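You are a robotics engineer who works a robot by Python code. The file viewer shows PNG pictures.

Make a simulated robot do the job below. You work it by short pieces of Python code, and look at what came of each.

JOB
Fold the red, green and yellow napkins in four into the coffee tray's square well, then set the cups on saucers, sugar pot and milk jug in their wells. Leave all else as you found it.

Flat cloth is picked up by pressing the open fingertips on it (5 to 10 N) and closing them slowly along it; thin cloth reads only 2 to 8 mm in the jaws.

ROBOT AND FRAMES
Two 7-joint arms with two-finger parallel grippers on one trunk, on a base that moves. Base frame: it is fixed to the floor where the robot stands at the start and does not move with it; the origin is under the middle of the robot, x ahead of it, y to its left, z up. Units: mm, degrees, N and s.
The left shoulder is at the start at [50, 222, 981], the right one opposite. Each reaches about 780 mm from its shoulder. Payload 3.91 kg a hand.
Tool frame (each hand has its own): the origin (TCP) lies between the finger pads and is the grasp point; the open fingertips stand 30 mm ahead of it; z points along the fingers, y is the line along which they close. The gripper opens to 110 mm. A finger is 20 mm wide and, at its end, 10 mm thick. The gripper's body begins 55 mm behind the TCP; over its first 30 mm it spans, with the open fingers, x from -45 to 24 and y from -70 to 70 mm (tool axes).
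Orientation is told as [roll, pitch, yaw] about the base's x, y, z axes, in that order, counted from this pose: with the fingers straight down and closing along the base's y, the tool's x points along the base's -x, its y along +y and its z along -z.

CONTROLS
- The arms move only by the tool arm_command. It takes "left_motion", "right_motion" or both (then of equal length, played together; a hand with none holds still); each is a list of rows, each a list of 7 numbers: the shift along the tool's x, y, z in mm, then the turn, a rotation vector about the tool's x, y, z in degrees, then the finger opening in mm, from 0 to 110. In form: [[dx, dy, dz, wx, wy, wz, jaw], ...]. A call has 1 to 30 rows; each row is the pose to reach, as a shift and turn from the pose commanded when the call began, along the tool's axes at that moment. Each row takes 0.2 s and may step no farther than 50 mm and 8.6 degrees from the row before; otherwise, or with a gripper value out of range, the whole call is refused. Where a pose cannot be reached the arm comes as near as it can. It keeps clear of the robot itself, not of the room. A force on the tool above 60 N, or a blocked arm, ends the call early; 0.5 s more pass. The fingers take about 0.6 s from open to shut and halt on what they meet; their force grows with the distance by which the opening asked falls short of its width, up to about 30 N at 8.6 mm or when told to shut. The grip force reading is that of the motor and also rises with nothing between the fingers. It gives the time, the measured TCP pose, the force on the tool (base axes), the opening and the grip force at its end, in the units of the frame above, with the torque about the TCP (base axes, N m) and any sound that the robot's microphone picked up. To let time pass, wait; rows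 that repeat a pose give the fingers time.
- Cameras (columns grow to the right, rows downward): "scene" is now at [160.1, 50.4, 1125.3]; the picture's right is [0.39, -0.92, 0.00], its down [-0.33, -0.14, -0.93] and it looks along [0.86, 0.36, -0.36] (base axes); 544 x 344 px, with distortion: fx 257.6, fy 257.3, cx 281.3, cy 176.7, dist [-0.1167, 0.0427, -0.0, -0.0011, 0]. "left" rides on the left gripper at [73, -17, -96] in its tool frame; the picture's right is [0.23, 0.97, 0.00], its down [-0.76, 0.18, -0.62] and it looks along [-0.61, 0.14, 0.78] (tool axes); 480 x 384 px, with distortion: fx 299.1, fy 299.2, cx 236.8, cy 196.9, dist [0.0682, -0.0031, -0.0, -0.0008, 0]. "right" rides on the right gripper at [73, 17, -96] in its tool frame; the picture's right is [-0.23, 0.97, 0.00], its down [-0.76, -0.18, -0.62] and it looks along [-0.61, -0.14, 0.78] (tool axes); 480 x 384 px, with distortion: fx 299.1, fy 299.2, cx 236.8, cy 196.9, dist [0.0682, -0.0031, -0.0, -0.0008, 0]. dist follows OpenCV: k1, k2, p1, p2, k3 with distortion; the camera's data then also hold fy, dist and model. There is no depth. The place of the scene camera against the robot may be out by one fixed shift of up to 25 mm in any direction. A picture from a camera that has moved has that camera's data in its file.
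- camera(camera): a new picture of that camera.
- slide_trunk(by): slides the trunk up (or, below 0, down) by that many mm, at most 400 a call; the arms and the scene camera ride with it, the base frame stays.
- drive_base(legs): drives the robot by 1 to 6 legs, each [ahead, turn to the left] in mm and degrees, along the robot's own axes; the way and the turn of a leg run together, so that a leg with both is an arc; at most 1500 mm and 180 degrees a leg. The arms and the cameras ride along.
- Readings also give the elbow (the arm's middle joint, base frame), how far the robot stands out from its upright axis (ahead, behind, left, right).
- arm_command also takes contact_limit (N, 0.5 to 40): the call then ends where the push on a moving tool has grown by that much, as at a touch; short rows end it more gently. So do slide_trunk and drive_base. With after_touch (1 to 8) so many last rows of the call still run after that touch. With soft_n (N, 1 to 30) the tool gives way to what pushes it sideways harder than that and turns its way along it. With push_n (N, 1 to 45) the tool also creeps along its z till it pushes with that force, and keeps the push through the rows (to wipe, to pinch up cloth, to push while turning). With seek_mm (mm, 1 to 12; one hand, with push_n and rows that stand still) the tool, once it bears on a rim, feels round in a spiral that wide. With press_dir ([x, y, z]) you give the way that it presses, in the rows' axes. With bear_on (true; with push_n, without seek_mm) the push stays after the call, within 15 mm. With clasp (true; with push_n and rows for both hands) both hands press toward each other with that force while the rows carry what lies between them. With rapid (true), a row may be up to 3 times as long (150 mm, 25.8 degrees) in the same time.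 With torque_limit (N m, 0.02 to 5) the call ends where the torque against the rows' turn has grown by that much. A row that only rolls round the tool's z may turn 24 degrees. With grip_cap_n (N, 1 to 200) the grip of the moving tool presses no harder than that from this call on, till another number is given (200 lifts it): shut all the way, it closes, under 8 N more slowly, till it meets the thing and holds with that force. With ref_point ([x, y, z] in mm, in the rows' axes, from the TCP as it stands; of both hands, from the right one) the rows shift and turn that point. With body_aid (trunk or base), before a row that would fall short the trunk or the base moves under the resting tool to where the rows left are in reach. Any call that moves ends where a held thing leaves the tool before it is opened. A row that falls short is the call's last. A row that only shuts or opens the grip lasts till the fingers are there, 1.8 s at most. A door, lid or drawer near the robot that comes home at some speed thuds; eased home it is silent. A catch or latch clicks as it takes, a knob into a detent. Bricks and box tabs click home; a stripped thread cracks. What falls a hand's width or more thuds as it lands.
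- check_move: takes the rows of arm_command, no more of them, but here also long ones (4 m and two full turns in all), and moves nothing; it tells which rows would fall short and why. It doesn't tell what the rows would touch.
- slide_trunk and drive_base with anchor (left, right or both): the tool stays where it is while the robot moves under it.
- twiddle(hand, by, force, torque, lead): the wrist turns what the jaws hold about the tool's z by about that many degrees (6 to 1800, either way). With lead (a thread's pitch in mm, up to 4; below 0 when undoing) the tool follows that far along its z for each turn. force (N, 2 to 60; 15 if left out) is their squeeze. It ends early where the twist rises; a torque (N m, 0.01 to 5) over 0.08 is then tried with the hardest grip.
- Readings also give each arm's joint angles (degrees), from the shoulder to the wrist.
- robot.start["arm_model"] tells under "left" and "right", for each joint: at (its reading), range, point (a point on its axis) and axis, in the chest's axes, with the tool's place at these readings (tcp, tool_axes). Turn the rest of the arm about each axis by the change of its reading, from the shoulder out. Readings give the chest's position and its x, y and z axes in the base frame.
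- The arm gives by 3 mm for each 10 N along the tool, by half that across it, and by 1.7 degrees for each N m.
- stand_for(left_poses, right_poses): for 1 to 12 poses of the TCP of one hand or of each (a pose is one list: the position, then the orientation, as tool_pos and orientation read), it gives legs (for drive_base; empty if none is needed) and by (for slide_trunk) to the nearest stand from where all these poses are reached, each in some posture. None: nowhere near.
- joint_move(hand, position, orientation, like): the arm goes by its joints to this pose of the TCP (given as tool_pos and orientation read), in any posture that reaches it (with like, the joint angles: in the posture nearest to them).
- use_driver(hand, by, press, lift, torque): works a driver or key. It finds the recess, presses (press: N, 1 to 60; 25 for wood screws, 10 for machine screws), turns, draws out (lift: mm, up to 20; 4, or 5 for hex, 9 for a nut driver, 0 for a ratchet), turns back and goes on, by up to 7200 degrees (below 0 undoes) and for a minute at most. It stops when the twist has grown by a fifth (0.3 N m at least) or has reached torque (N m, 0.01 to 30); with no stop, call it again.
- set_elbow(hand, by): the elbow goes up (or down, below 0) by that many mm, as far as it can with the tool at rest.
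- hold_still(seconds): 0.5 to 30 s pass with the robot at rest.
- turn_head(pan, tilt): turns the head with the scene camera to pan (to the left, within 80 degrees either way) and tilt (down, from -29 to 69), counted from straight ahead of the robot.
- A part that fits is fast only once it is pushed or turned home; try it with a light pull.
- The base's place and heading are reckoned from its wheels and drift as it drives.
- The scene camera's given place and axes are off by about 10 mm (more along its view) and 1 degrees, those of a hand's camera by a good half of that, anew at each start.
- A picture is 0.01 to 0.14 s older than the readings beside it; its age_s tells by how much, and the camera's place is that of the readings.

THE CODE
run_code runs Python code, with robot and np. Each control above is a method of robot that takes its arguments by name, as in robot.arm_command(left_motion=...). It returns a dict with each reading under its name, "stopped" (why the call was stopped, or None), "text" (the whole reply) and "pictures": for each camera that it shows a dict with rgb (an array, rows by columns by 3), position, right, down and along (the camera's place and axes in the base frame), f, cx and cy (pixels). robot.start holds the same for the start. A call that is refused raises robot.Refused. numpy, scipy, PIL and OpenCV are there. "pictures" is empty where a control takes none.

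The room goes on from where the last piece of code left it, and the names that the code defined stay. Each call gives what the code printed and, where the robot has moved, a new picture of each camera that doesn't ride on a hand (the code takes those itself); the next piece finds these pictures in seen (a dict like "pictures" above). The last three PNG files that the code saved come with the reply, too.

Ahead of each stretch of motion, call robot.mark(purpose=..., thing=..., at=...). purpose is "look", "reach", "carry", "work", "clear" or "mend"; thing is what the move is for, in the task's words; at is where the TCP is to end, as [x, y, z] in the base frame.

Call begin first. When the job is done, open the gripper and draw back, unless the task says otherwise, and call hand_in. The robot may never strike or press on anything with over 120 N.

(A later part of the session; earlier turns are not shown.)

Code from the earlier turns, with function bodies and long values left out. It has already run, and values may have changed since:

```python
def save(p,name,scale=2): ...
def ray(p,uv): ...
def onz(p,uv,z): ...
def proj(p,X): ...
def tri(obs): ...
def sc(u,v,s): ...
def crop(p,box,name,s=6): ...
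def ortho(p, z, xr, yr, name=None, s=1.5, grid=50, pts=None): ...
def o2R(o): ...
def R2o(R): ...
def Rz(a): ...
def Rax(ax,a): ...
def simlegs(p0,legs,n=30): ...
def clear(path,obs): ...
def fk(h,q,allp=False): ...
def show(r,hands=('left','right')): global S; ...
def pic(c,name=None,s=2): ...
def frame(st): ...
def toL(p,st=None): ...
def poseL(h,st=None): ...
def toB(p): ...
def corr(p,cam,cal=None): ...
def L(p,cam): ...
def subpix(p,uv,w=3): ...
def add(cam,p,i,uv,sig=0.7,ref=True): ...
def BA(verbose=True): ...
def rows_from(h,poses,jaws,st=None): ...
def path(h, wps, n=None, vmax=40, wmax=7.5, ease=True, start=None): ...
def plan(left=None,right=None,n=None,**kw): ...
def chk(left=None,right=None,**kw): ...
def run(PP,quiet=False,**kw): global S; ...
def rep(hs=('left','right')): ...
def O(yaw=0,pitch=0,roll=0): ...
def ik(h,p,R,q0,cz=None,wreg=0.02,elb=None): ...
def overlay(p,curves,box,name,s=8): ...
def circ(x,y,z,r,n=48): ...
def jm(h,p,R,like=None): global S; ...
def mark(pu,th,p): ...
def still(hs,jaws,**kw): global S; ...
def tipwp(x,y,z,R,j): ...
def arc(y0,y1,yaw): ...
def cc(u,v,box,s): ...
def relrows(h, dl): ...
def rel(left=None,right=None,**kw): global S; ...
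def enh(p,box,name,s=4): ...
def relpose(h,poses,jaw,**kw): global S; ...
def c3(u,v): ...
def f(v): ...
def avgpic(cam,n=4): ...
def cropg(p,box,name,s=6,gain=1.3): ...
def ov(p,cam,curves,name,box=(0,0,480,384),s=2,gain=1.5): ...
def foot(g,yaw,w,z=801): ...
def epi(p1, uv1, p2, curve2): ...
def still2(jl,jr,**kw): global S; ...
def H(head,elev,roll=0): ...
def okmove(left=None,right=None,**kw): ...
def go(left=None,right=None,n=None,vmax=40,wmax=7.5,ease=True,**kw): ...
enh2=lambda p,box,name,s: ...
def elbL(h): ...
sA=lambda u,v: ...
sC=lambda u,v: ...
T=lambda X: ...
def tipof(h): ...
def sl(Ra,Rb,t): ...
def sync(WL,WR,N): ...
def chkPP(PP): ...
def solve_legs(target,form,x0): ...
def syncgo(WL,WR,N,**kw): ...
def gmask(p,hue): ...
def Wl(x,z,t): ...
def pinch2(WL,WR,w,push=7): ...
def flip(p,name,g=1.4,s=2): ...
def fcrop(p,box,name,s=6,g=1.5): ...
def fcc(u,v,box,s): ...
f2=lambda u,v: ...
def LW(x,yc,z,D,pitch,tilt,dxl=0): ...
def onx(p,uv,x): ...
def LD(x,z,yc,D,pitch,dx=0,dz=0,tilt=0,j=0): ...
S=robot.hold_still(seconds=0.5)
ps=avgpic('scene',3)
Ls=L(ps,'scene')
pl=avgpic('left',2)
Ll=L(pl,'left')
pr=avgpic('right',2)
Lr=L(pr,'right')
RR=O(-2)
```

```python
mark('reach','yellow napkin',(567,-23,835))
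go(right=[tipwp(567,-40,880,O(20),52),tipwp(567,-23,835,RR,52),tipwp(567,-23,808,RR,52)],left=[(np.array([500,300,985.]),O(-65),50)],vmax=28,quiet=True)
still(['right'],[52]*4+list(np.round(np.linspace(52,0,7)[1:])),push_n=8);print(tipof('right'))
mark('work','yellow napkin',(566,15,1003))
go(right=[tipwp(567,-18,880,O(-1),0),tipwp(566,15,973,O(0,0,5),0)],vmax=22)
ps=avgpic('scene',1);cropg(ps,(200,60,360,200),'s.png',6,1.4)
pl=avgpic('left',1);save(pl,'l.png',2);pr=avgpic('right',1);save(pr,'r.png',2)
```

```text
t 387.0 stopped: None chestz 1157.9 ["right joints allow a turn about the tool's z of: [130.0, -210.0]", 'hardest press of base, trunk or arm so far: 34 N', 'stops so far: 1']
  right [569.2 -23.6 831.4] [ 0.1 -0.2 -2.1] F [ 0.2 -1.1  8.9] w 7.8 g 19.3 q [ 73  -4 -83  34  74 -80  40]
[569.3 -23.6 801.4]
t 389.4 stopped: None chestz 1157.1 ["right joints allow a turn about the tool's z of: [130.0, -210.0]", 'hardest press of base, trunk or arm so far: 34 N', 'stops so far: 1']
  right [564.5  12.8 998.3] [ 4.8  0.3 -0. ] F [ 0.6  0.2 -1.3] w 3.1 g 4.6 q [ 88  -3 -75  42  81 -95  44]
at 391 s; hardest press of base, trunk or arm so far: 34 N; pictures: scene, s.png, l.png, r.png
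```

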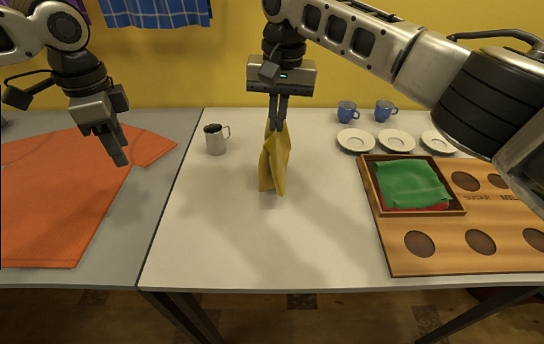

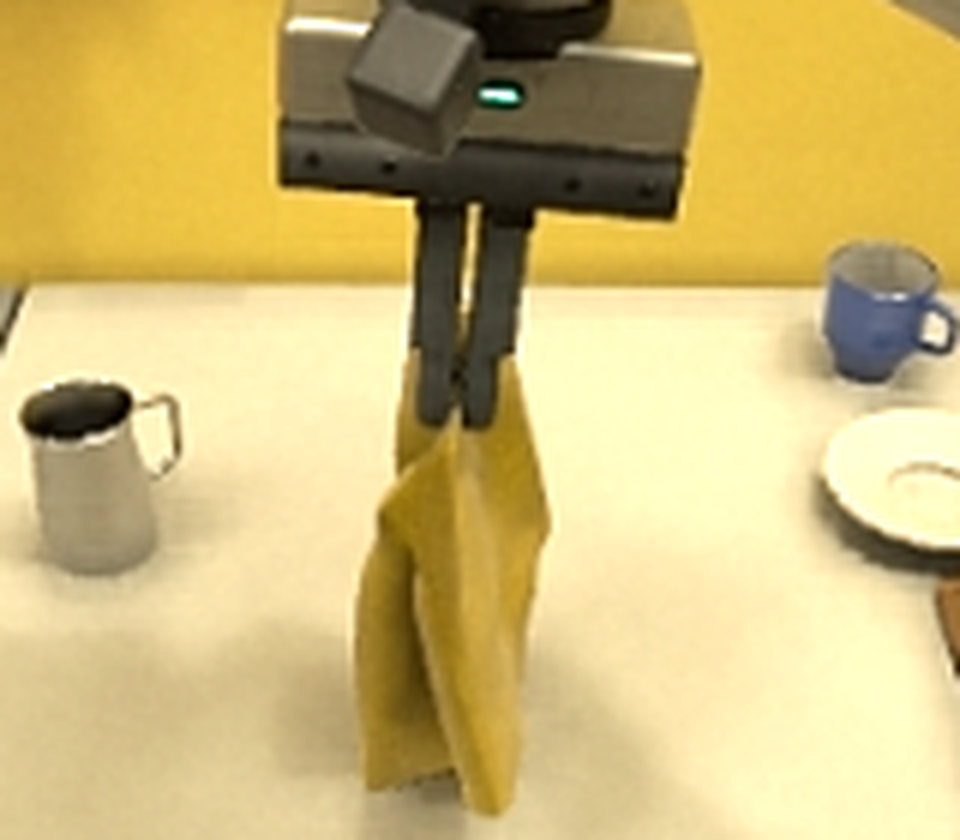

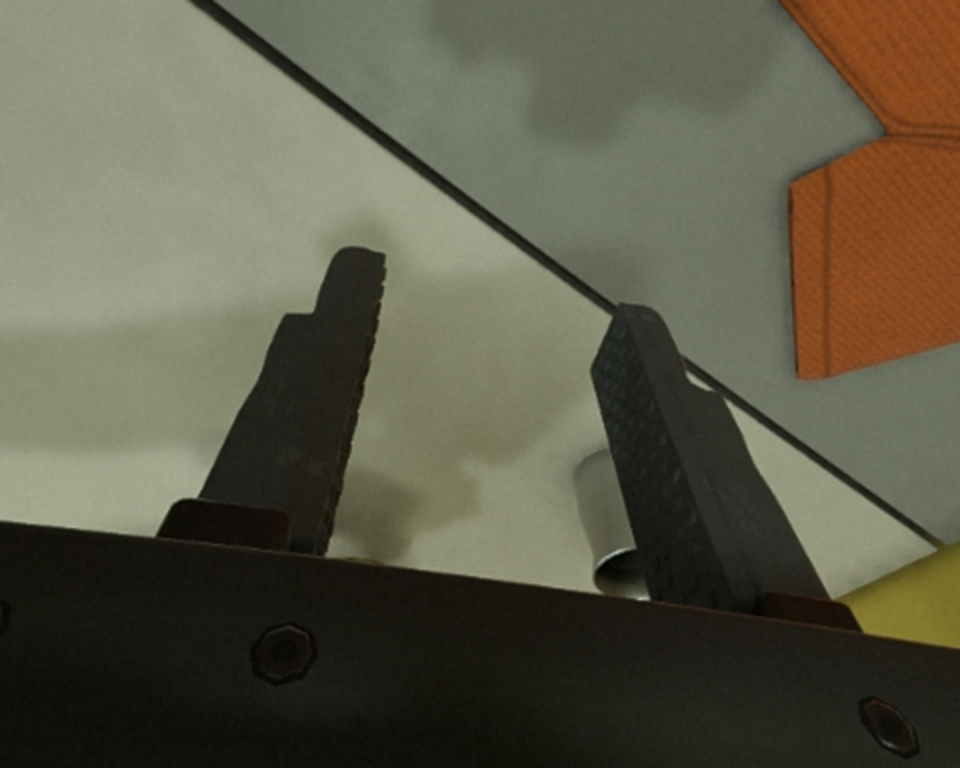

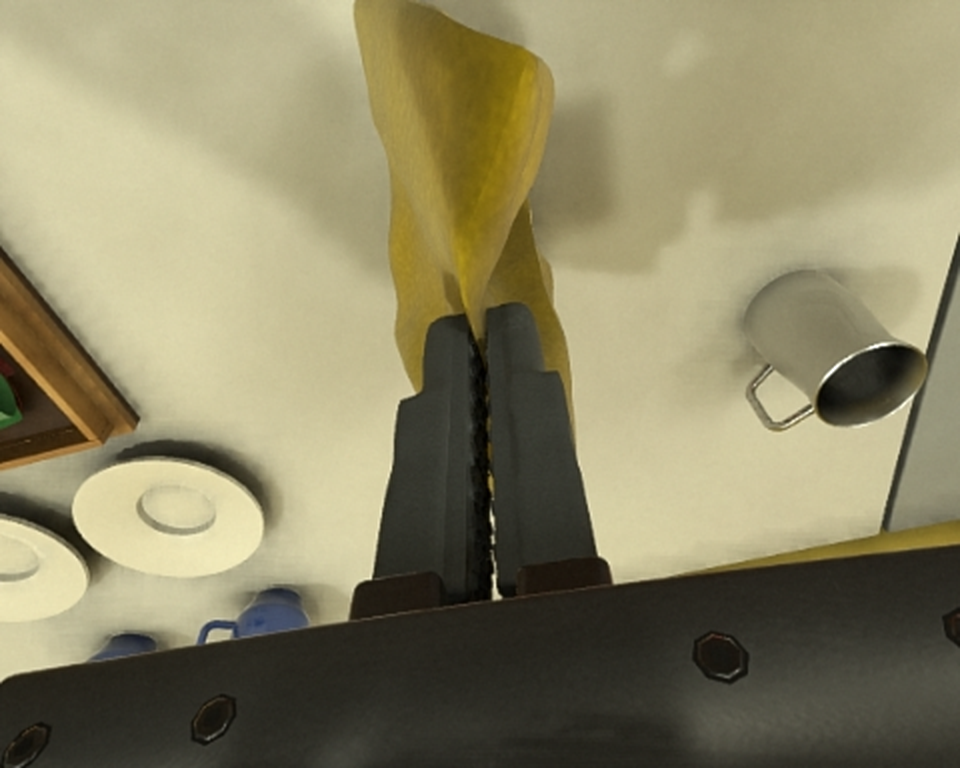

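```python
PJ1=L(avgpic('right',4),'right');PJs=L(avgpic('scene',4),'scene')
mark('work','yellow napkin',(563,-189,873))
go(right=[tipwp(565,-10,942,O(0,0,10),0),tipwp(564,-70,905,O(0,0,16),0),tipwp(563,-130,868,O(0,0,21),0),tipwp(563,-178,846,O(0,0,22),0)],vmax=18)
ps=avgpic('scene',2);Ls=L(ps,'scene');ortho(Ls,806,(420,720),(-430,20),'o.png',s=2.2,grid=50)
pr=avgpic('right',1);save(pr,'r.png',2)
```

```text
t 396.0 stopped: None chestz 1157.5 ["right joints allow a turn about the tool's z of: [150.0, -190.0]", 'hardest press of base, trunk or arm so far: 34 N', 'stops so far: 1']
  right [ 564.  -188.7  873.5] [22.2 -0.3 -0.1] F [ 0.6  0.6 -2. ] w 2.8 g 4.3 q [ 66  32 -66  61  88 -80  23]
at 396 s; hardest press of base, trunk or arm so far: 34 N; pictures: scene, o.png, r.png
```

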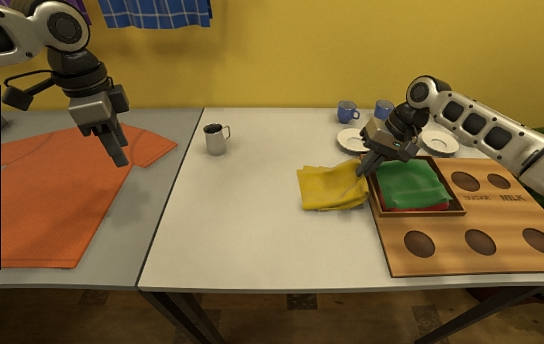

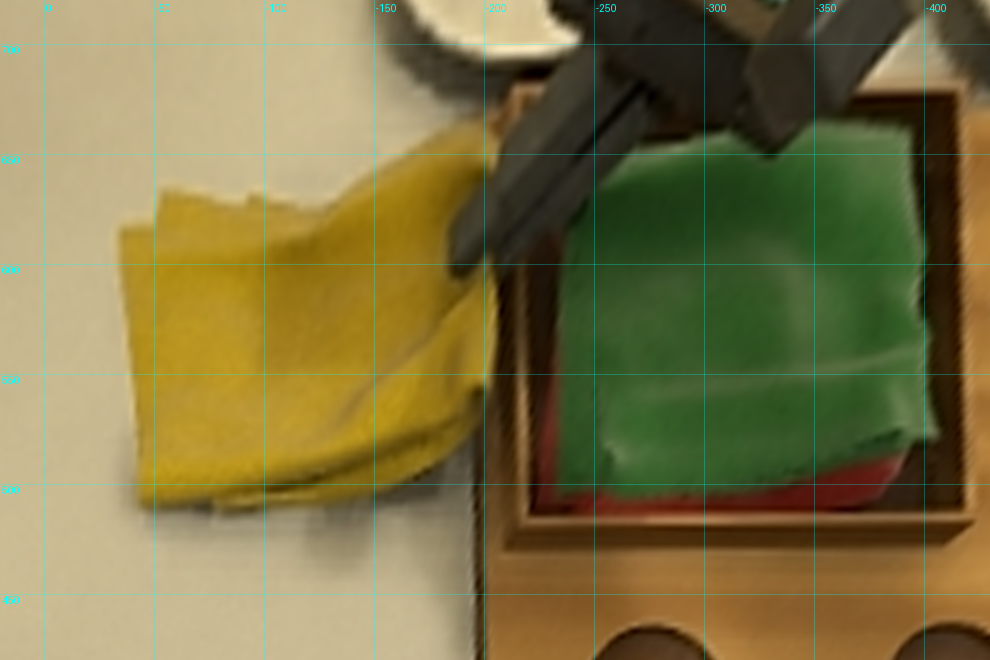

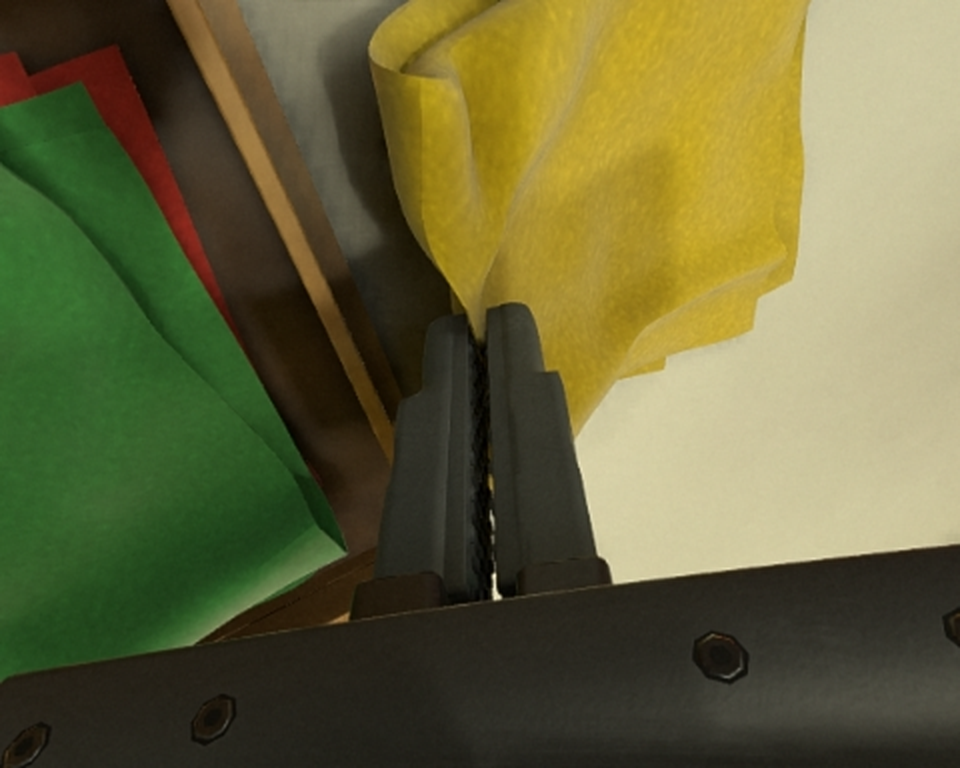

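```python
pr=avgpic('right',6);Lr=L(pr,'right');b=(290,40,430,210);cropg(pr,b,'r.png',6,1.2)
ps=avgpic('scene',8);Ls=L(ps,'scene');b2=(290,150,380,220);cropg(ps,b2,'s.png',11,1.3)
ortho(Lr,805,(470,680),(-200,0),'o.png',s=4,grid=20)
```

```text
at 396 s; hardest press of base, trunk or arm so far: 34 N; pictures: r.png, s.png, o.png
```

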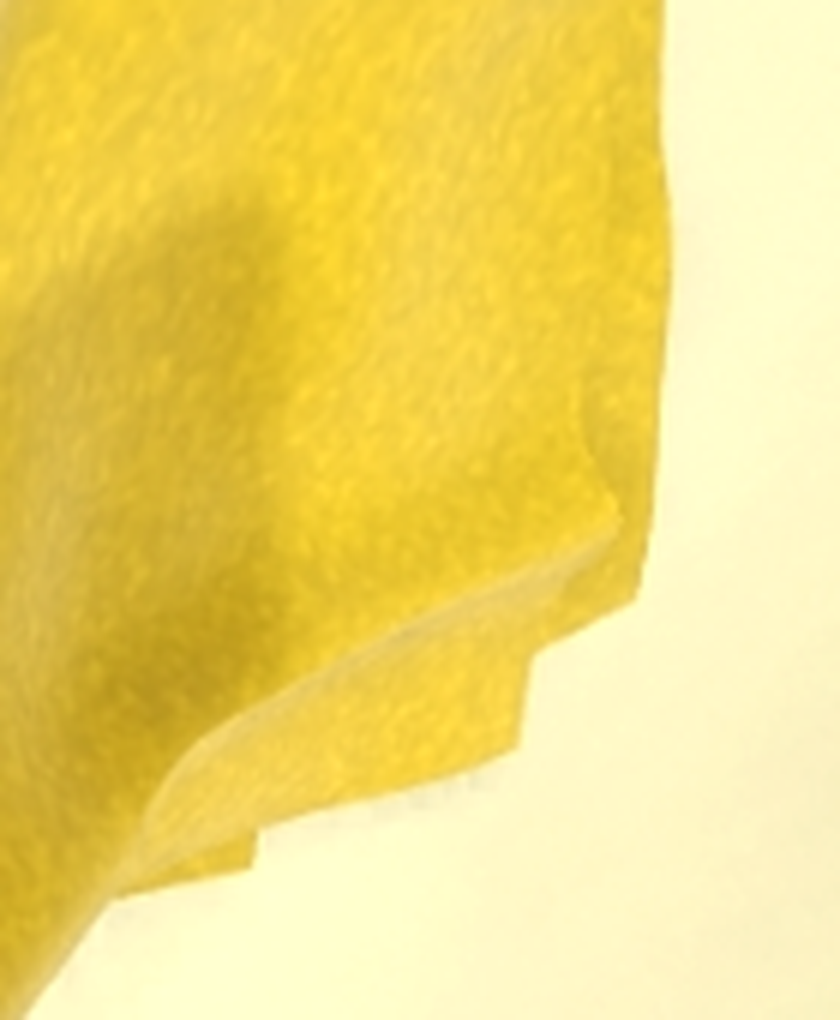

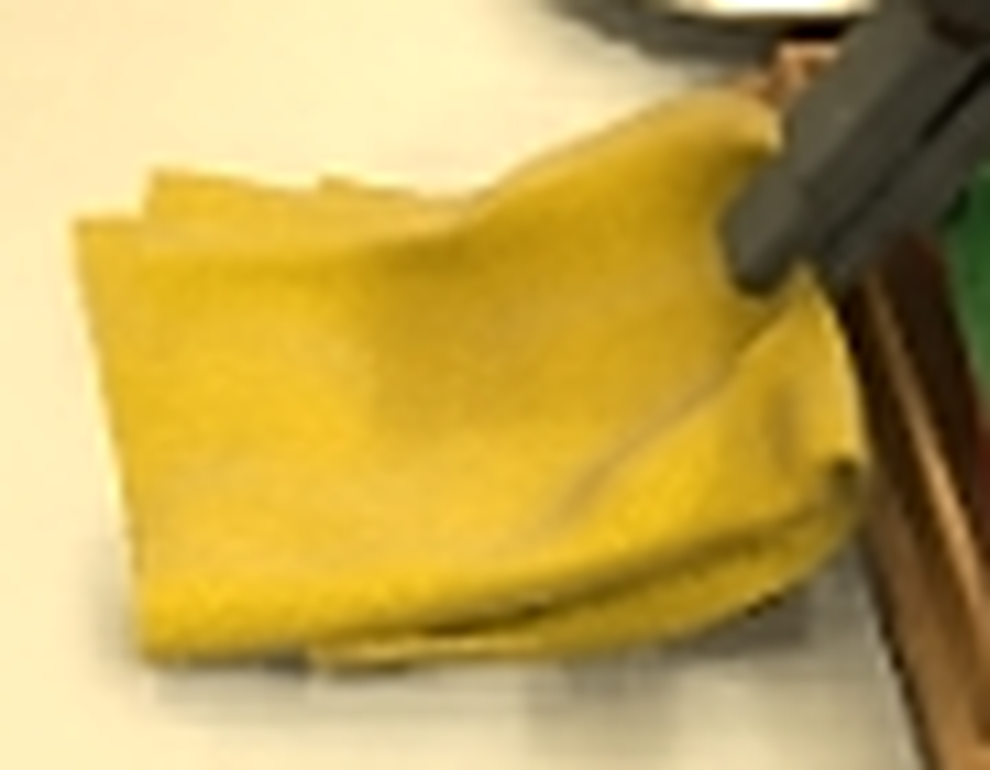

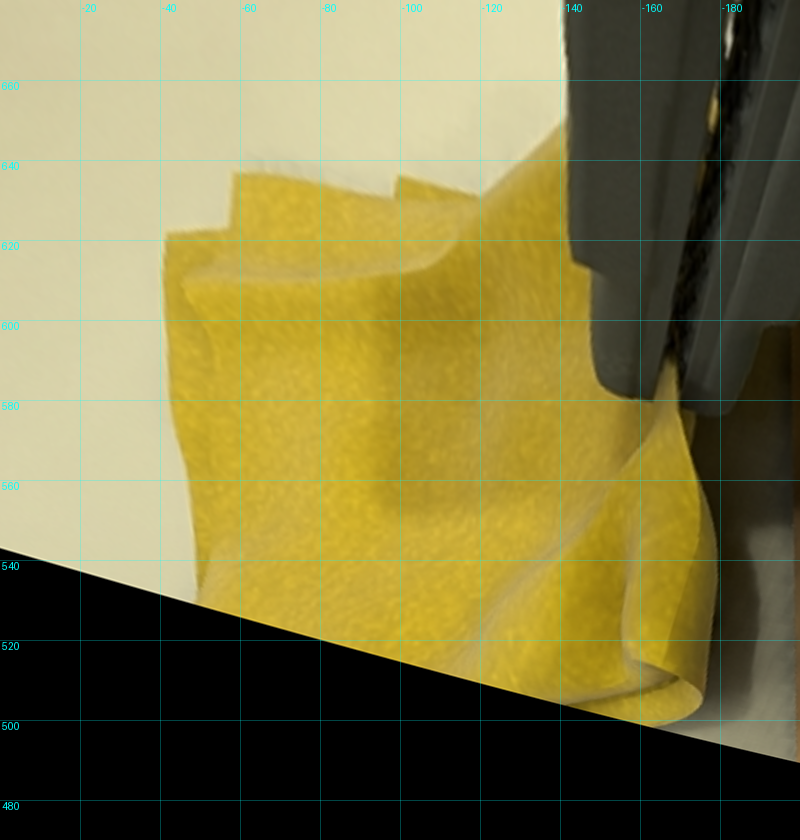

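```python
mark('carry','yellow napkin',(565,-368,1022))
go(right=[tipwp(564,-170,930,O(0,0,12),0),tipwp(565,-215,995,O(0,0,4),0),tipwp(565,-320,1000,O(0,0,0),0),tipwp(565,-368,995,O(0,0,0),0)],vmax=25)
S=robot.hold_still(seconds=0.5)
ps=avgpic('scene',1);Ls=L(ps,'scene');b2=(370,80,500,220);cropg(ps,b2,'s.png',7,1.3)
pr=avgpic('right',1);Lr=L(pr,'right');save(pr,'r.png',2)
```

```text
t 399.5 stopped: None chestz 1158.2 ["right joints allow a turn about the tool's z of: [160.0, -180.0]", 'hardest press of base, trunk or arm so far: 34 N', 'stops so far: 1']
  right [ 565.6 -368.4 1024.9] [-0.   0.2  0.2] F [ 1.2  0.2 -1.7] w 2.8 g 4.4 q [  88   41  -72   54   78 -103   11]
at 400 s; hardest press of base, trunk or arm so far: 34 N; pictures: scene, s.png, r.png
```

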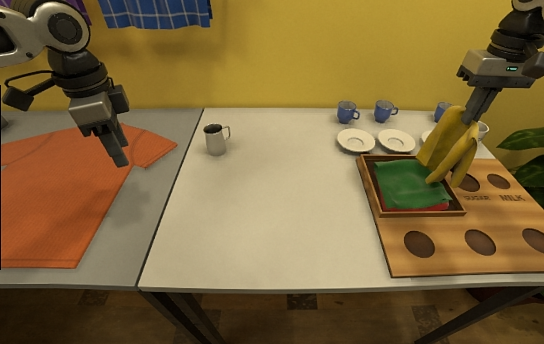

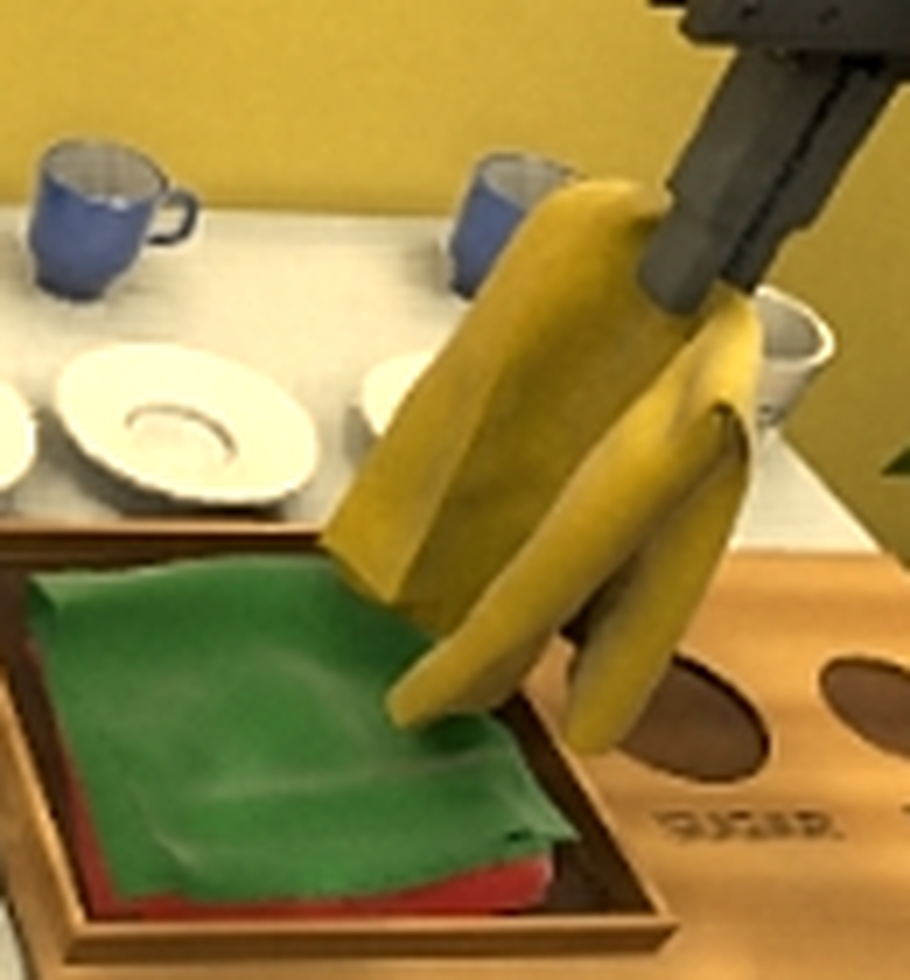

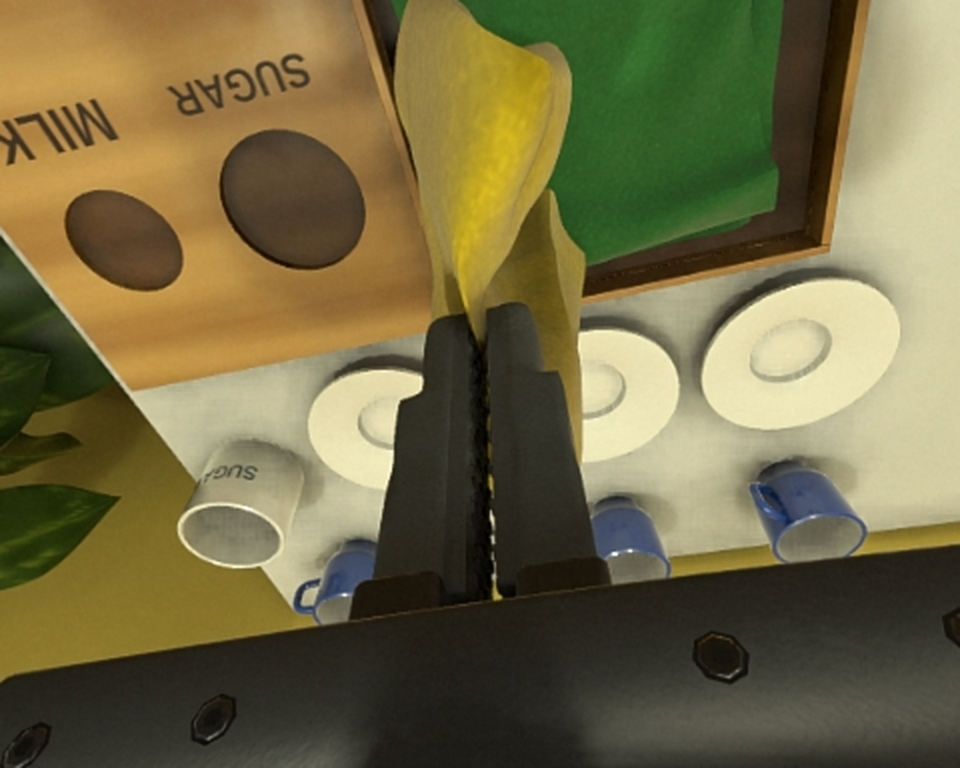

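```python
ps=avgpic('scene',6);Ls=L(ps,'scene');pr=avgpic('right',5);Lr=L(pr,'right');PT1s,PT1r=Ls,Lr
cropg(ps,(410,130,490,200),'s.png',12,1.3);cropg(pr,(185,0,305,180),'r.png',6,1.2)
for n,uv in [('long near',(398,720)),('short near',(597,752)),('short far',(565,635)),('long far',(322,545)),('ridge',(388,602))]:
    u=cc(*uv,b2,7);print(n,[onx(Ls,u,x).round() for x in((495,510,525) if 'near' in n else (600,615,630))])
print(tri([(Ls,cc(398,720,b2,7)),(Lr,sc(558,45,2))]),tri([(Ls,cc(388,602,b2,7)),(Lr,sc(550,190,2))]))
```

```text
long near [array([ 495., -292.,  891.]), array([ 510., -305.,  875.]), array([ 525., -318.,  859.])]
short near [array([ 495., -362.,  878.]), array([ 510., -378.,  861.]), array([ 525., -394.,  845.])]
short far [array([ 600., -428.,  826.]), array([ 615., -442.,  811.]), array([ 630., -457.,  797.])]
long far [array([ 600., -317.,  867.]), array([ 615., -328.,  854.]), array([ 630., -339.,  841.])]
ridge [array([ 600., -352.,  841.]), array([ 615., -364.,  827.]), array([ 630., -376.,  813.])]
(array([ 534.4, -327.9,  847.7]), [1.6, 1.6]) (array([ 584.4, -340. ,  855.2]), [0.0, 0.0])
at 400 s; hardest press of base, trunk or arm so far: 34 N; pictures: s.png, r.png
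```

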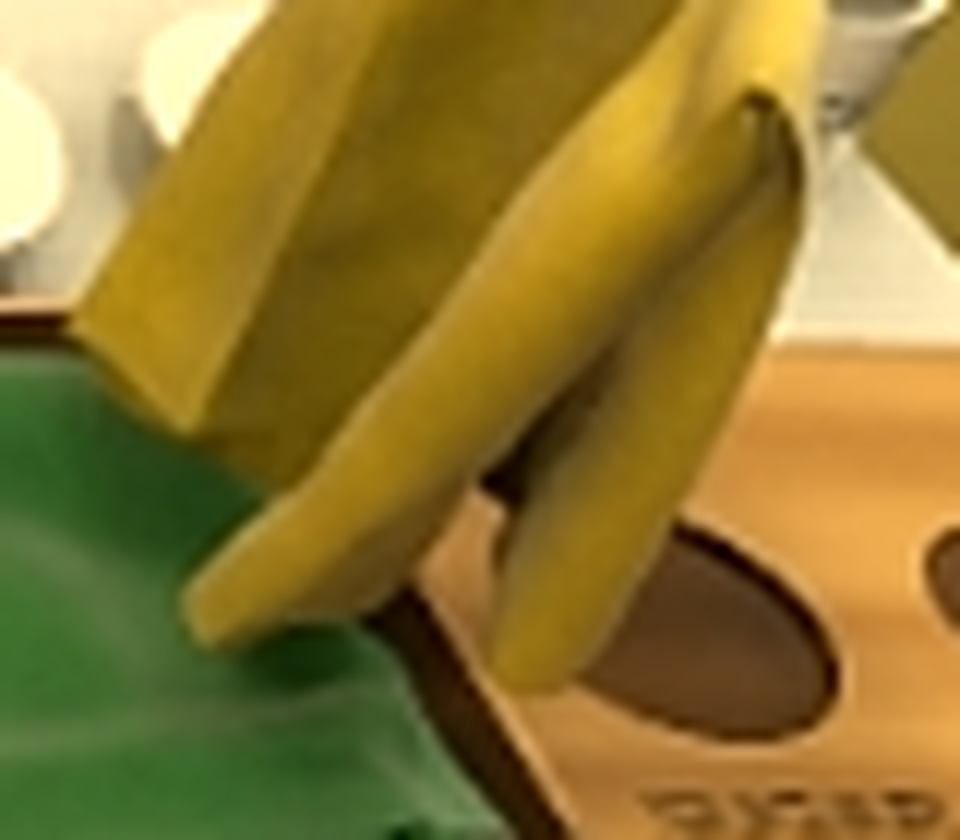

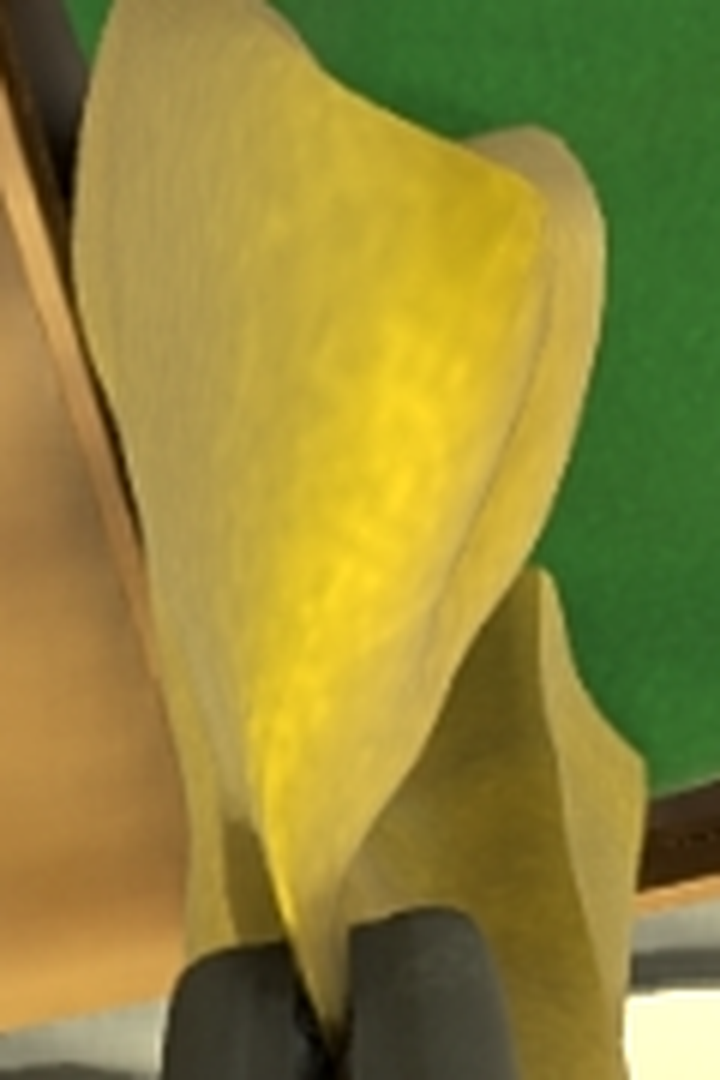

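```python
mark('carry','yellow napkin',(565,-250,875))
W=[tipwp(565,-470,992,O(0,0,-8),0),tipwp(565,-478,968,O(0,0,-13),0),tipwp(565,-425,930,O(0,0,-18),0),tipwp(565,-350,890,O(0,0,-22),0),tipwp(565,-290,864,O(0,0,-24),0),tipwp(565,-262,852,O(0,0,-25),0)]
go(right=W,vmax=18)
ps=avgpic('scene',2);Ls=L(ps,'scene');cropg(ps,(340,110,490,230),'s.png',6,1.3)
pr=avgpic('right',2);Lr=L(pr,'right');save(pr,'r.png',2);ortho(Lr,826,(450,700),(-450,-200),'o.png',s=3,grid=25)
```

```text
t 405.6 stopped: None chestz 1158.2 ["right joints allow a turn about the tool's z of: [140.0, -210.0]", 'hardest press of base, trunk or arm so far: 34 N', 'stops so far: 1']
  right [ 565.5 -249.6  880. ] [-24.8  -0.2  -0.2] F [-1.4  0.8 -0.9] w 2.8 g 4.3 q [ 76  23 -85  59  60 -97  36]
at 406 s; hardest press of base, trunk or arm so far: 34 N; pictures: scene, s.png, r.png, o.png
```

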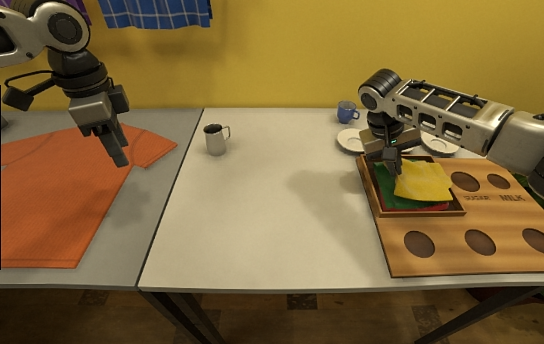

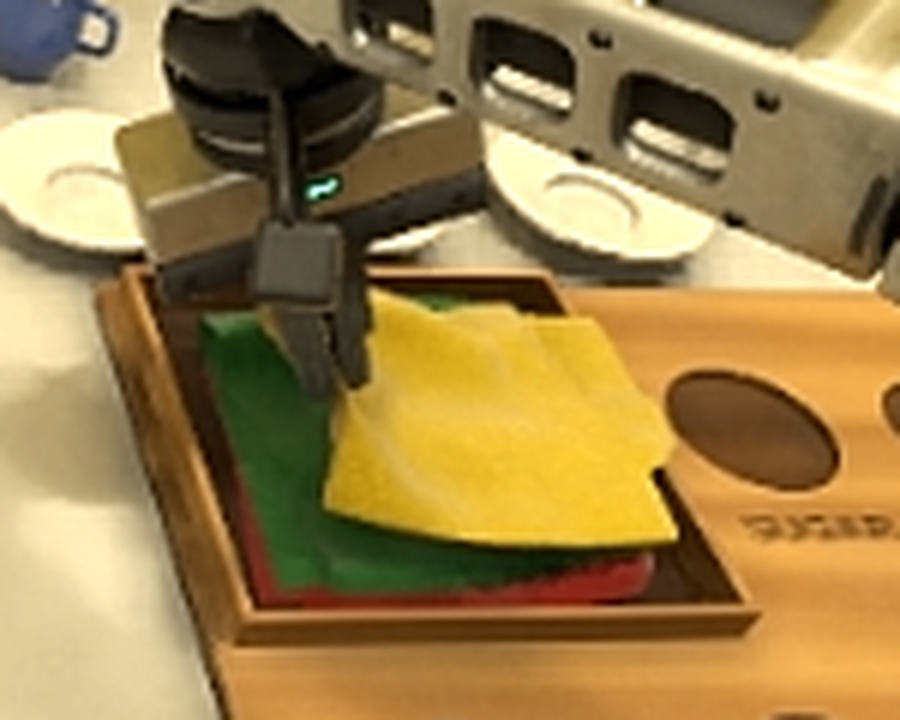

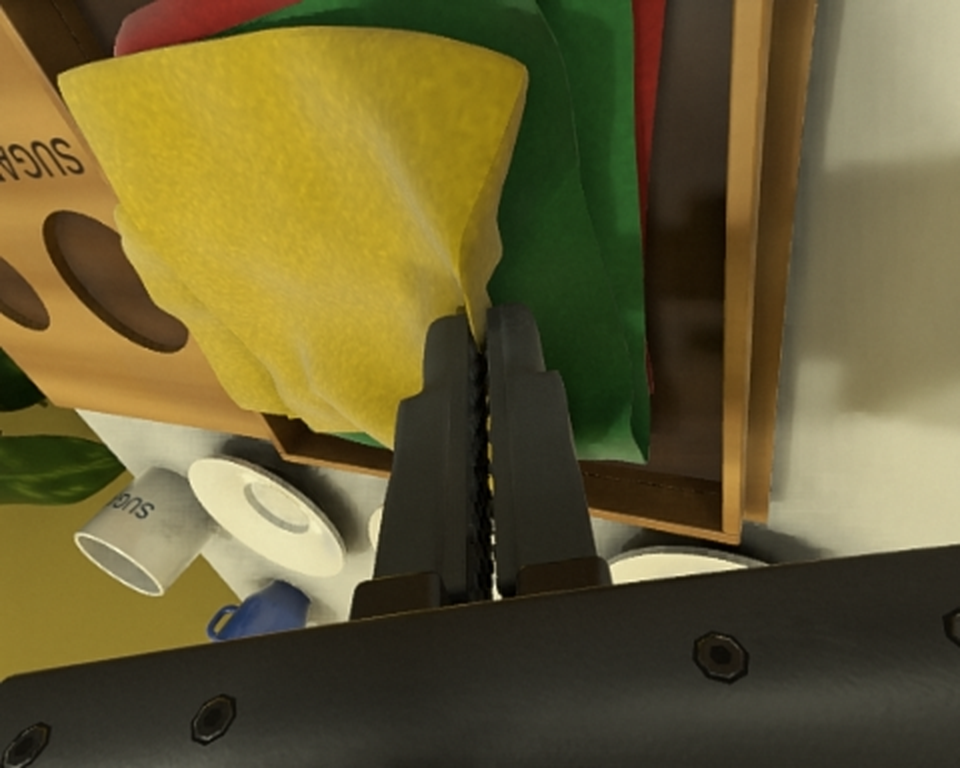

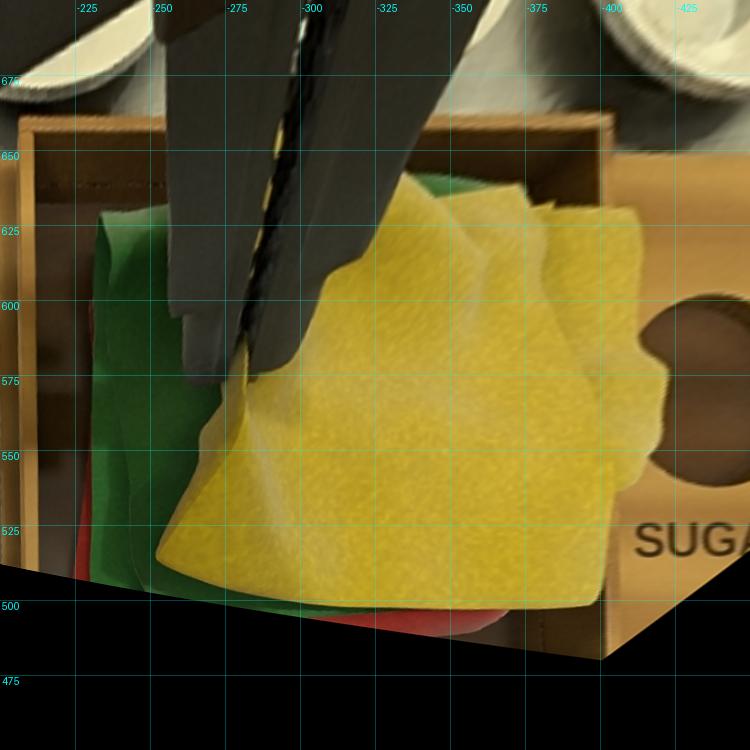

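```python
ps=avgpic('scene',8);Ls=L(ps,'scene');b2=(385,150,470,215);cropg(ps,b2,'s.png',11,1.0)
pr=avgpic('right',6);Lr=L(pr,'right');br=(15,5,215,235);cropg(pr,br,'r.png',4,1.1)
```

```text
at 406 s; hardest press of base, trunk or arm so far: 34 N; pictures: s.png, r.png
```

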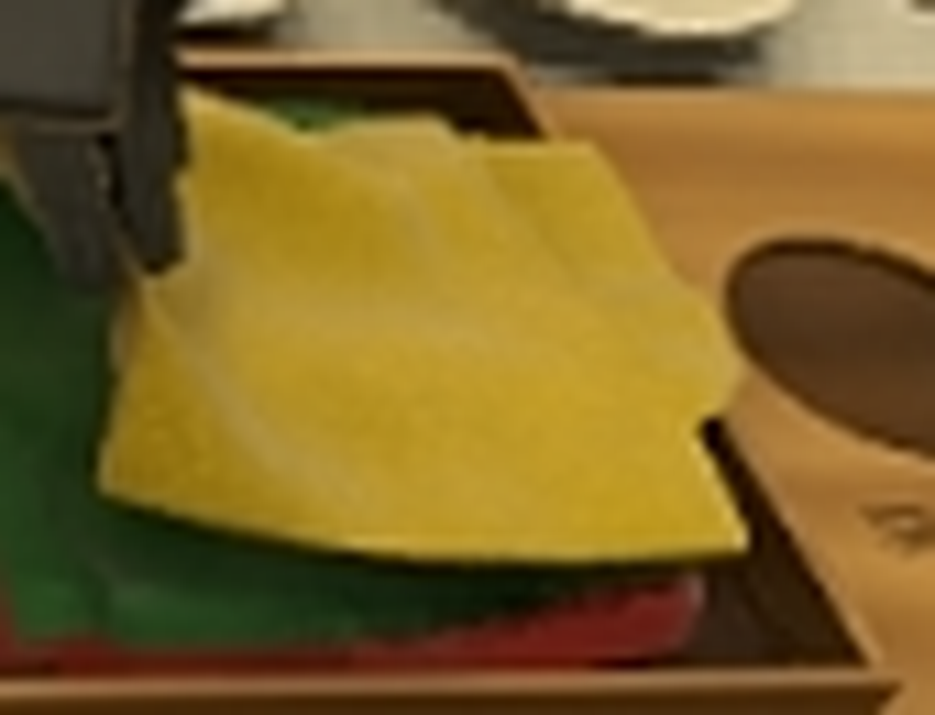

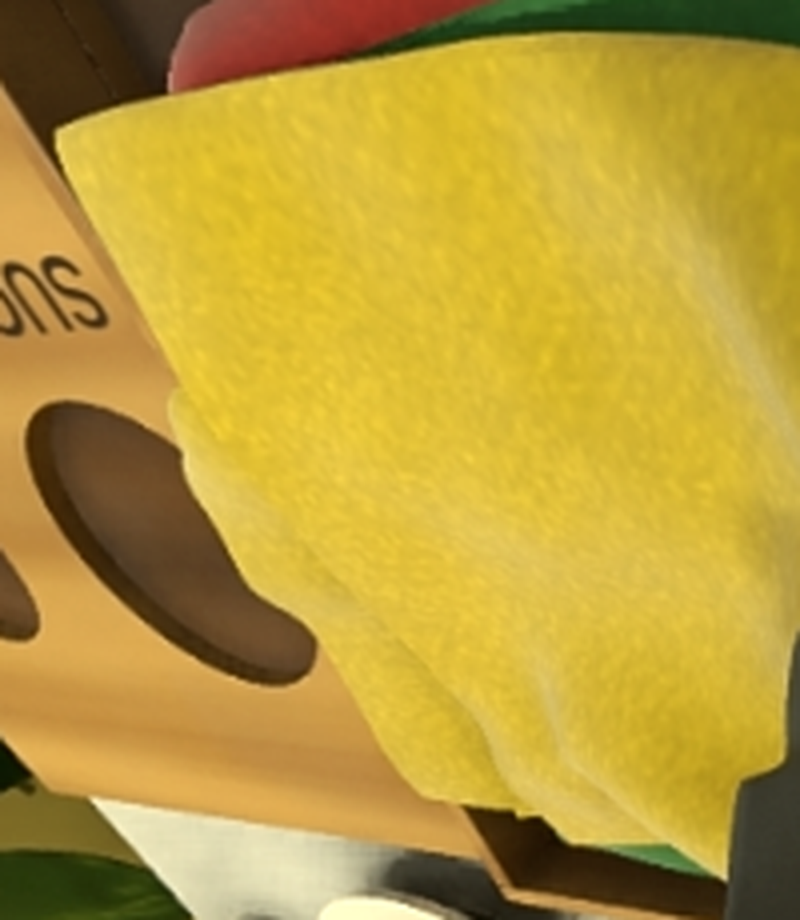

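```python
go(right=[tipwp(572,-248,848,O(0,0,-25),0),tipwp(573,-236,842,O(0,0,-25),0)],vmax=10)
ps=avgpic('scene',3);Ls=L(ps,'scene');cropg(ps,(355,140,475,225),'s.png',8,1.1)
pr=avgpic('right',2);Lr=L(pr,'right');save(pr,'r.png',2);ortho(Lr,830,(450,700),(-450,-190),'o.png',s=3,grid=25)
```

```text
t 406.8 stopped: None chestz 1158.2 ["right joints allow a turn about the tool's z of: [140.0, -210.0]", 'hardest press of base, trunk or arm so far: 34 N', 'stops so far: 1']
  right [ 572.6 -223.3  868.6] [-25.2  -0.1   0.3] F [-1.2  0.7 -0.3] w 2.8 g 3.8 q [ 75  18 -86  54  58 -96  36]
at 407 s; hardest press of base, trunk or arm so far: 34 N; pictures: scene, s.png, r.png, o.png
```

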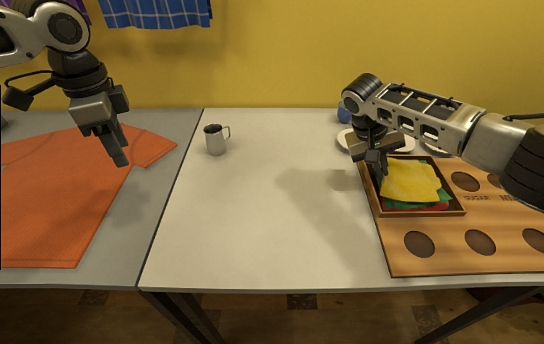

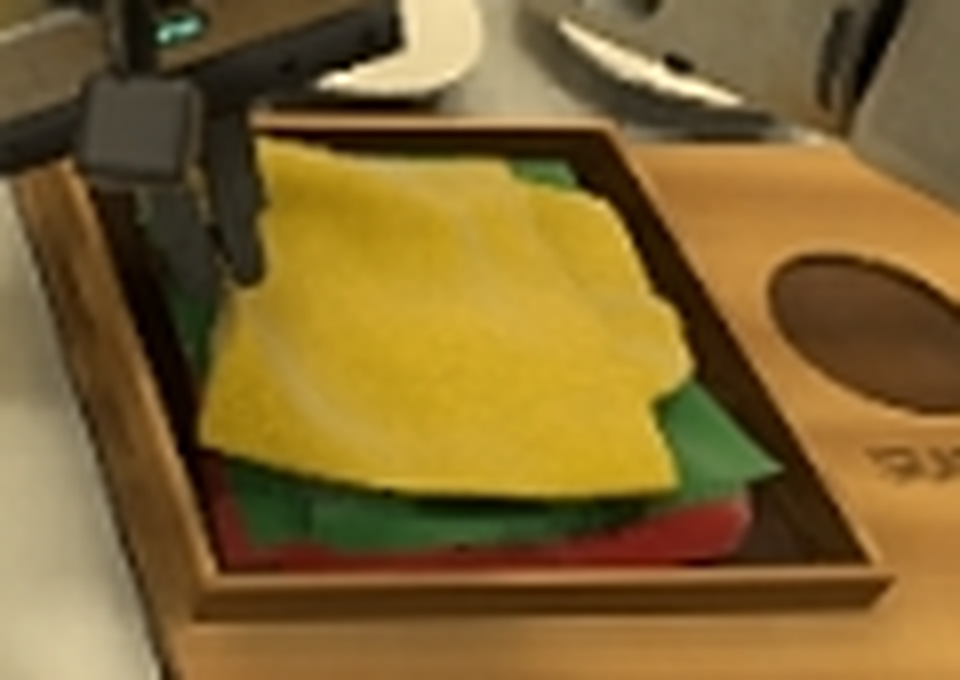

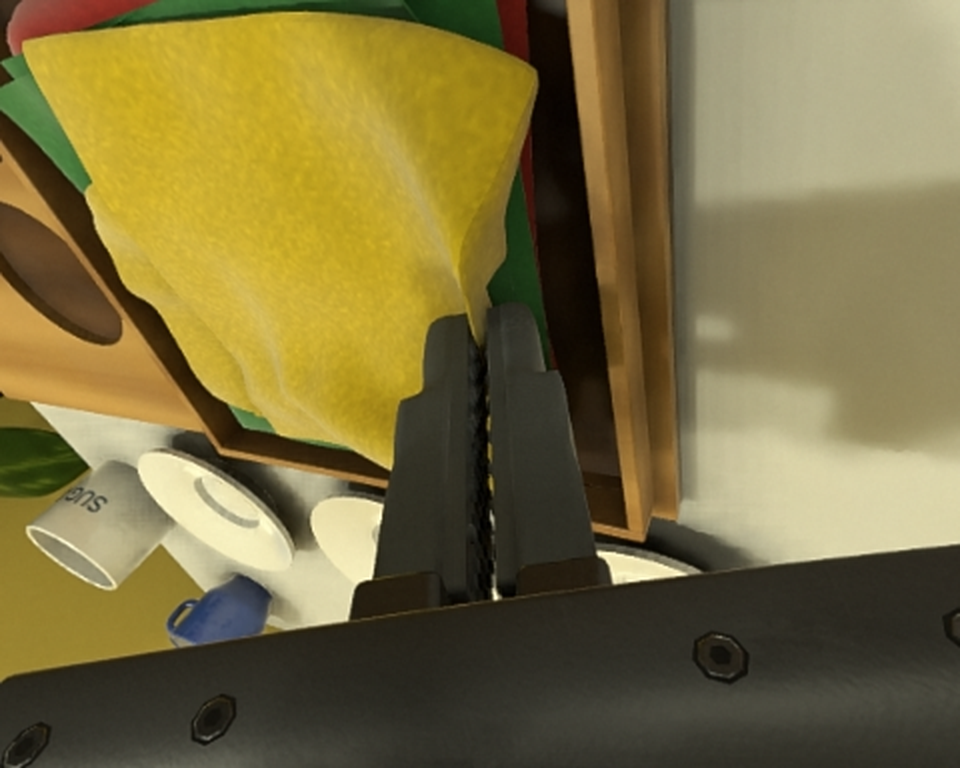

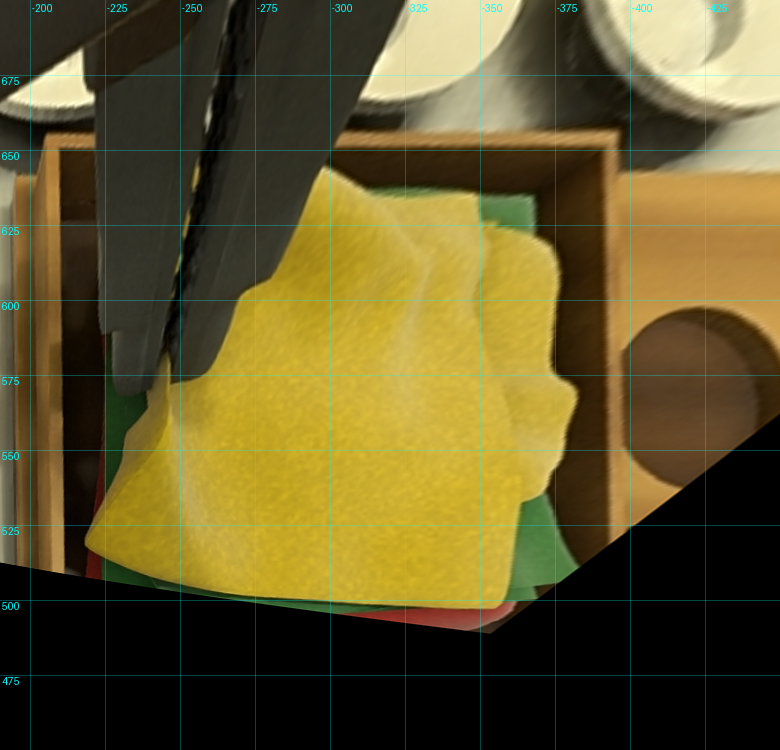

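```python
go(right=[tipwp(571,-244,834,O(0,0,-24),0)],n=2,quiet=True)
mark('clear','yellow napkin',(545,-255,950))
go(right=[tipwp(571,-243,835,O(0,0,-23),22)],n=1,hold=1,quiet=True)
go(right=[tipwp(568,-232,865,O(0,0,-20),24),tipwp(545,-262,920,O(0,0,-8),24)],vmax=22)
ps=avgpic('scene',4);Ls=L(ps,'scene');cropg(ps,(355,140,475,225),'s.png',8,1.1)
pr=avgpic('right',3);Lr=L(pr,'right');save(pr,'r.png',2);ortho(Lr,830,(450,700),(-450,-190),'o.png',s=3,grid=25)
```

```text
t 409.8 stopped: None chestz 1157.8 ["right joints allow a turn about the tool's z of: [140.0, -200.0]", 'hardest press of base, trunk or arm so far: 34 N', 'stops so far: 1']
  right [ 544.7 -257.7  949.1] [-8.   0.2  0.1] F [-0.  -0.1 -0.1] w 24.9 g 0.0 q [  79   36  -75   72   72 -100   34]
at 410 s; hardest press of base, trunk or arm so far: 34 N; pictures: scene, s.png, r.png, o.png
```

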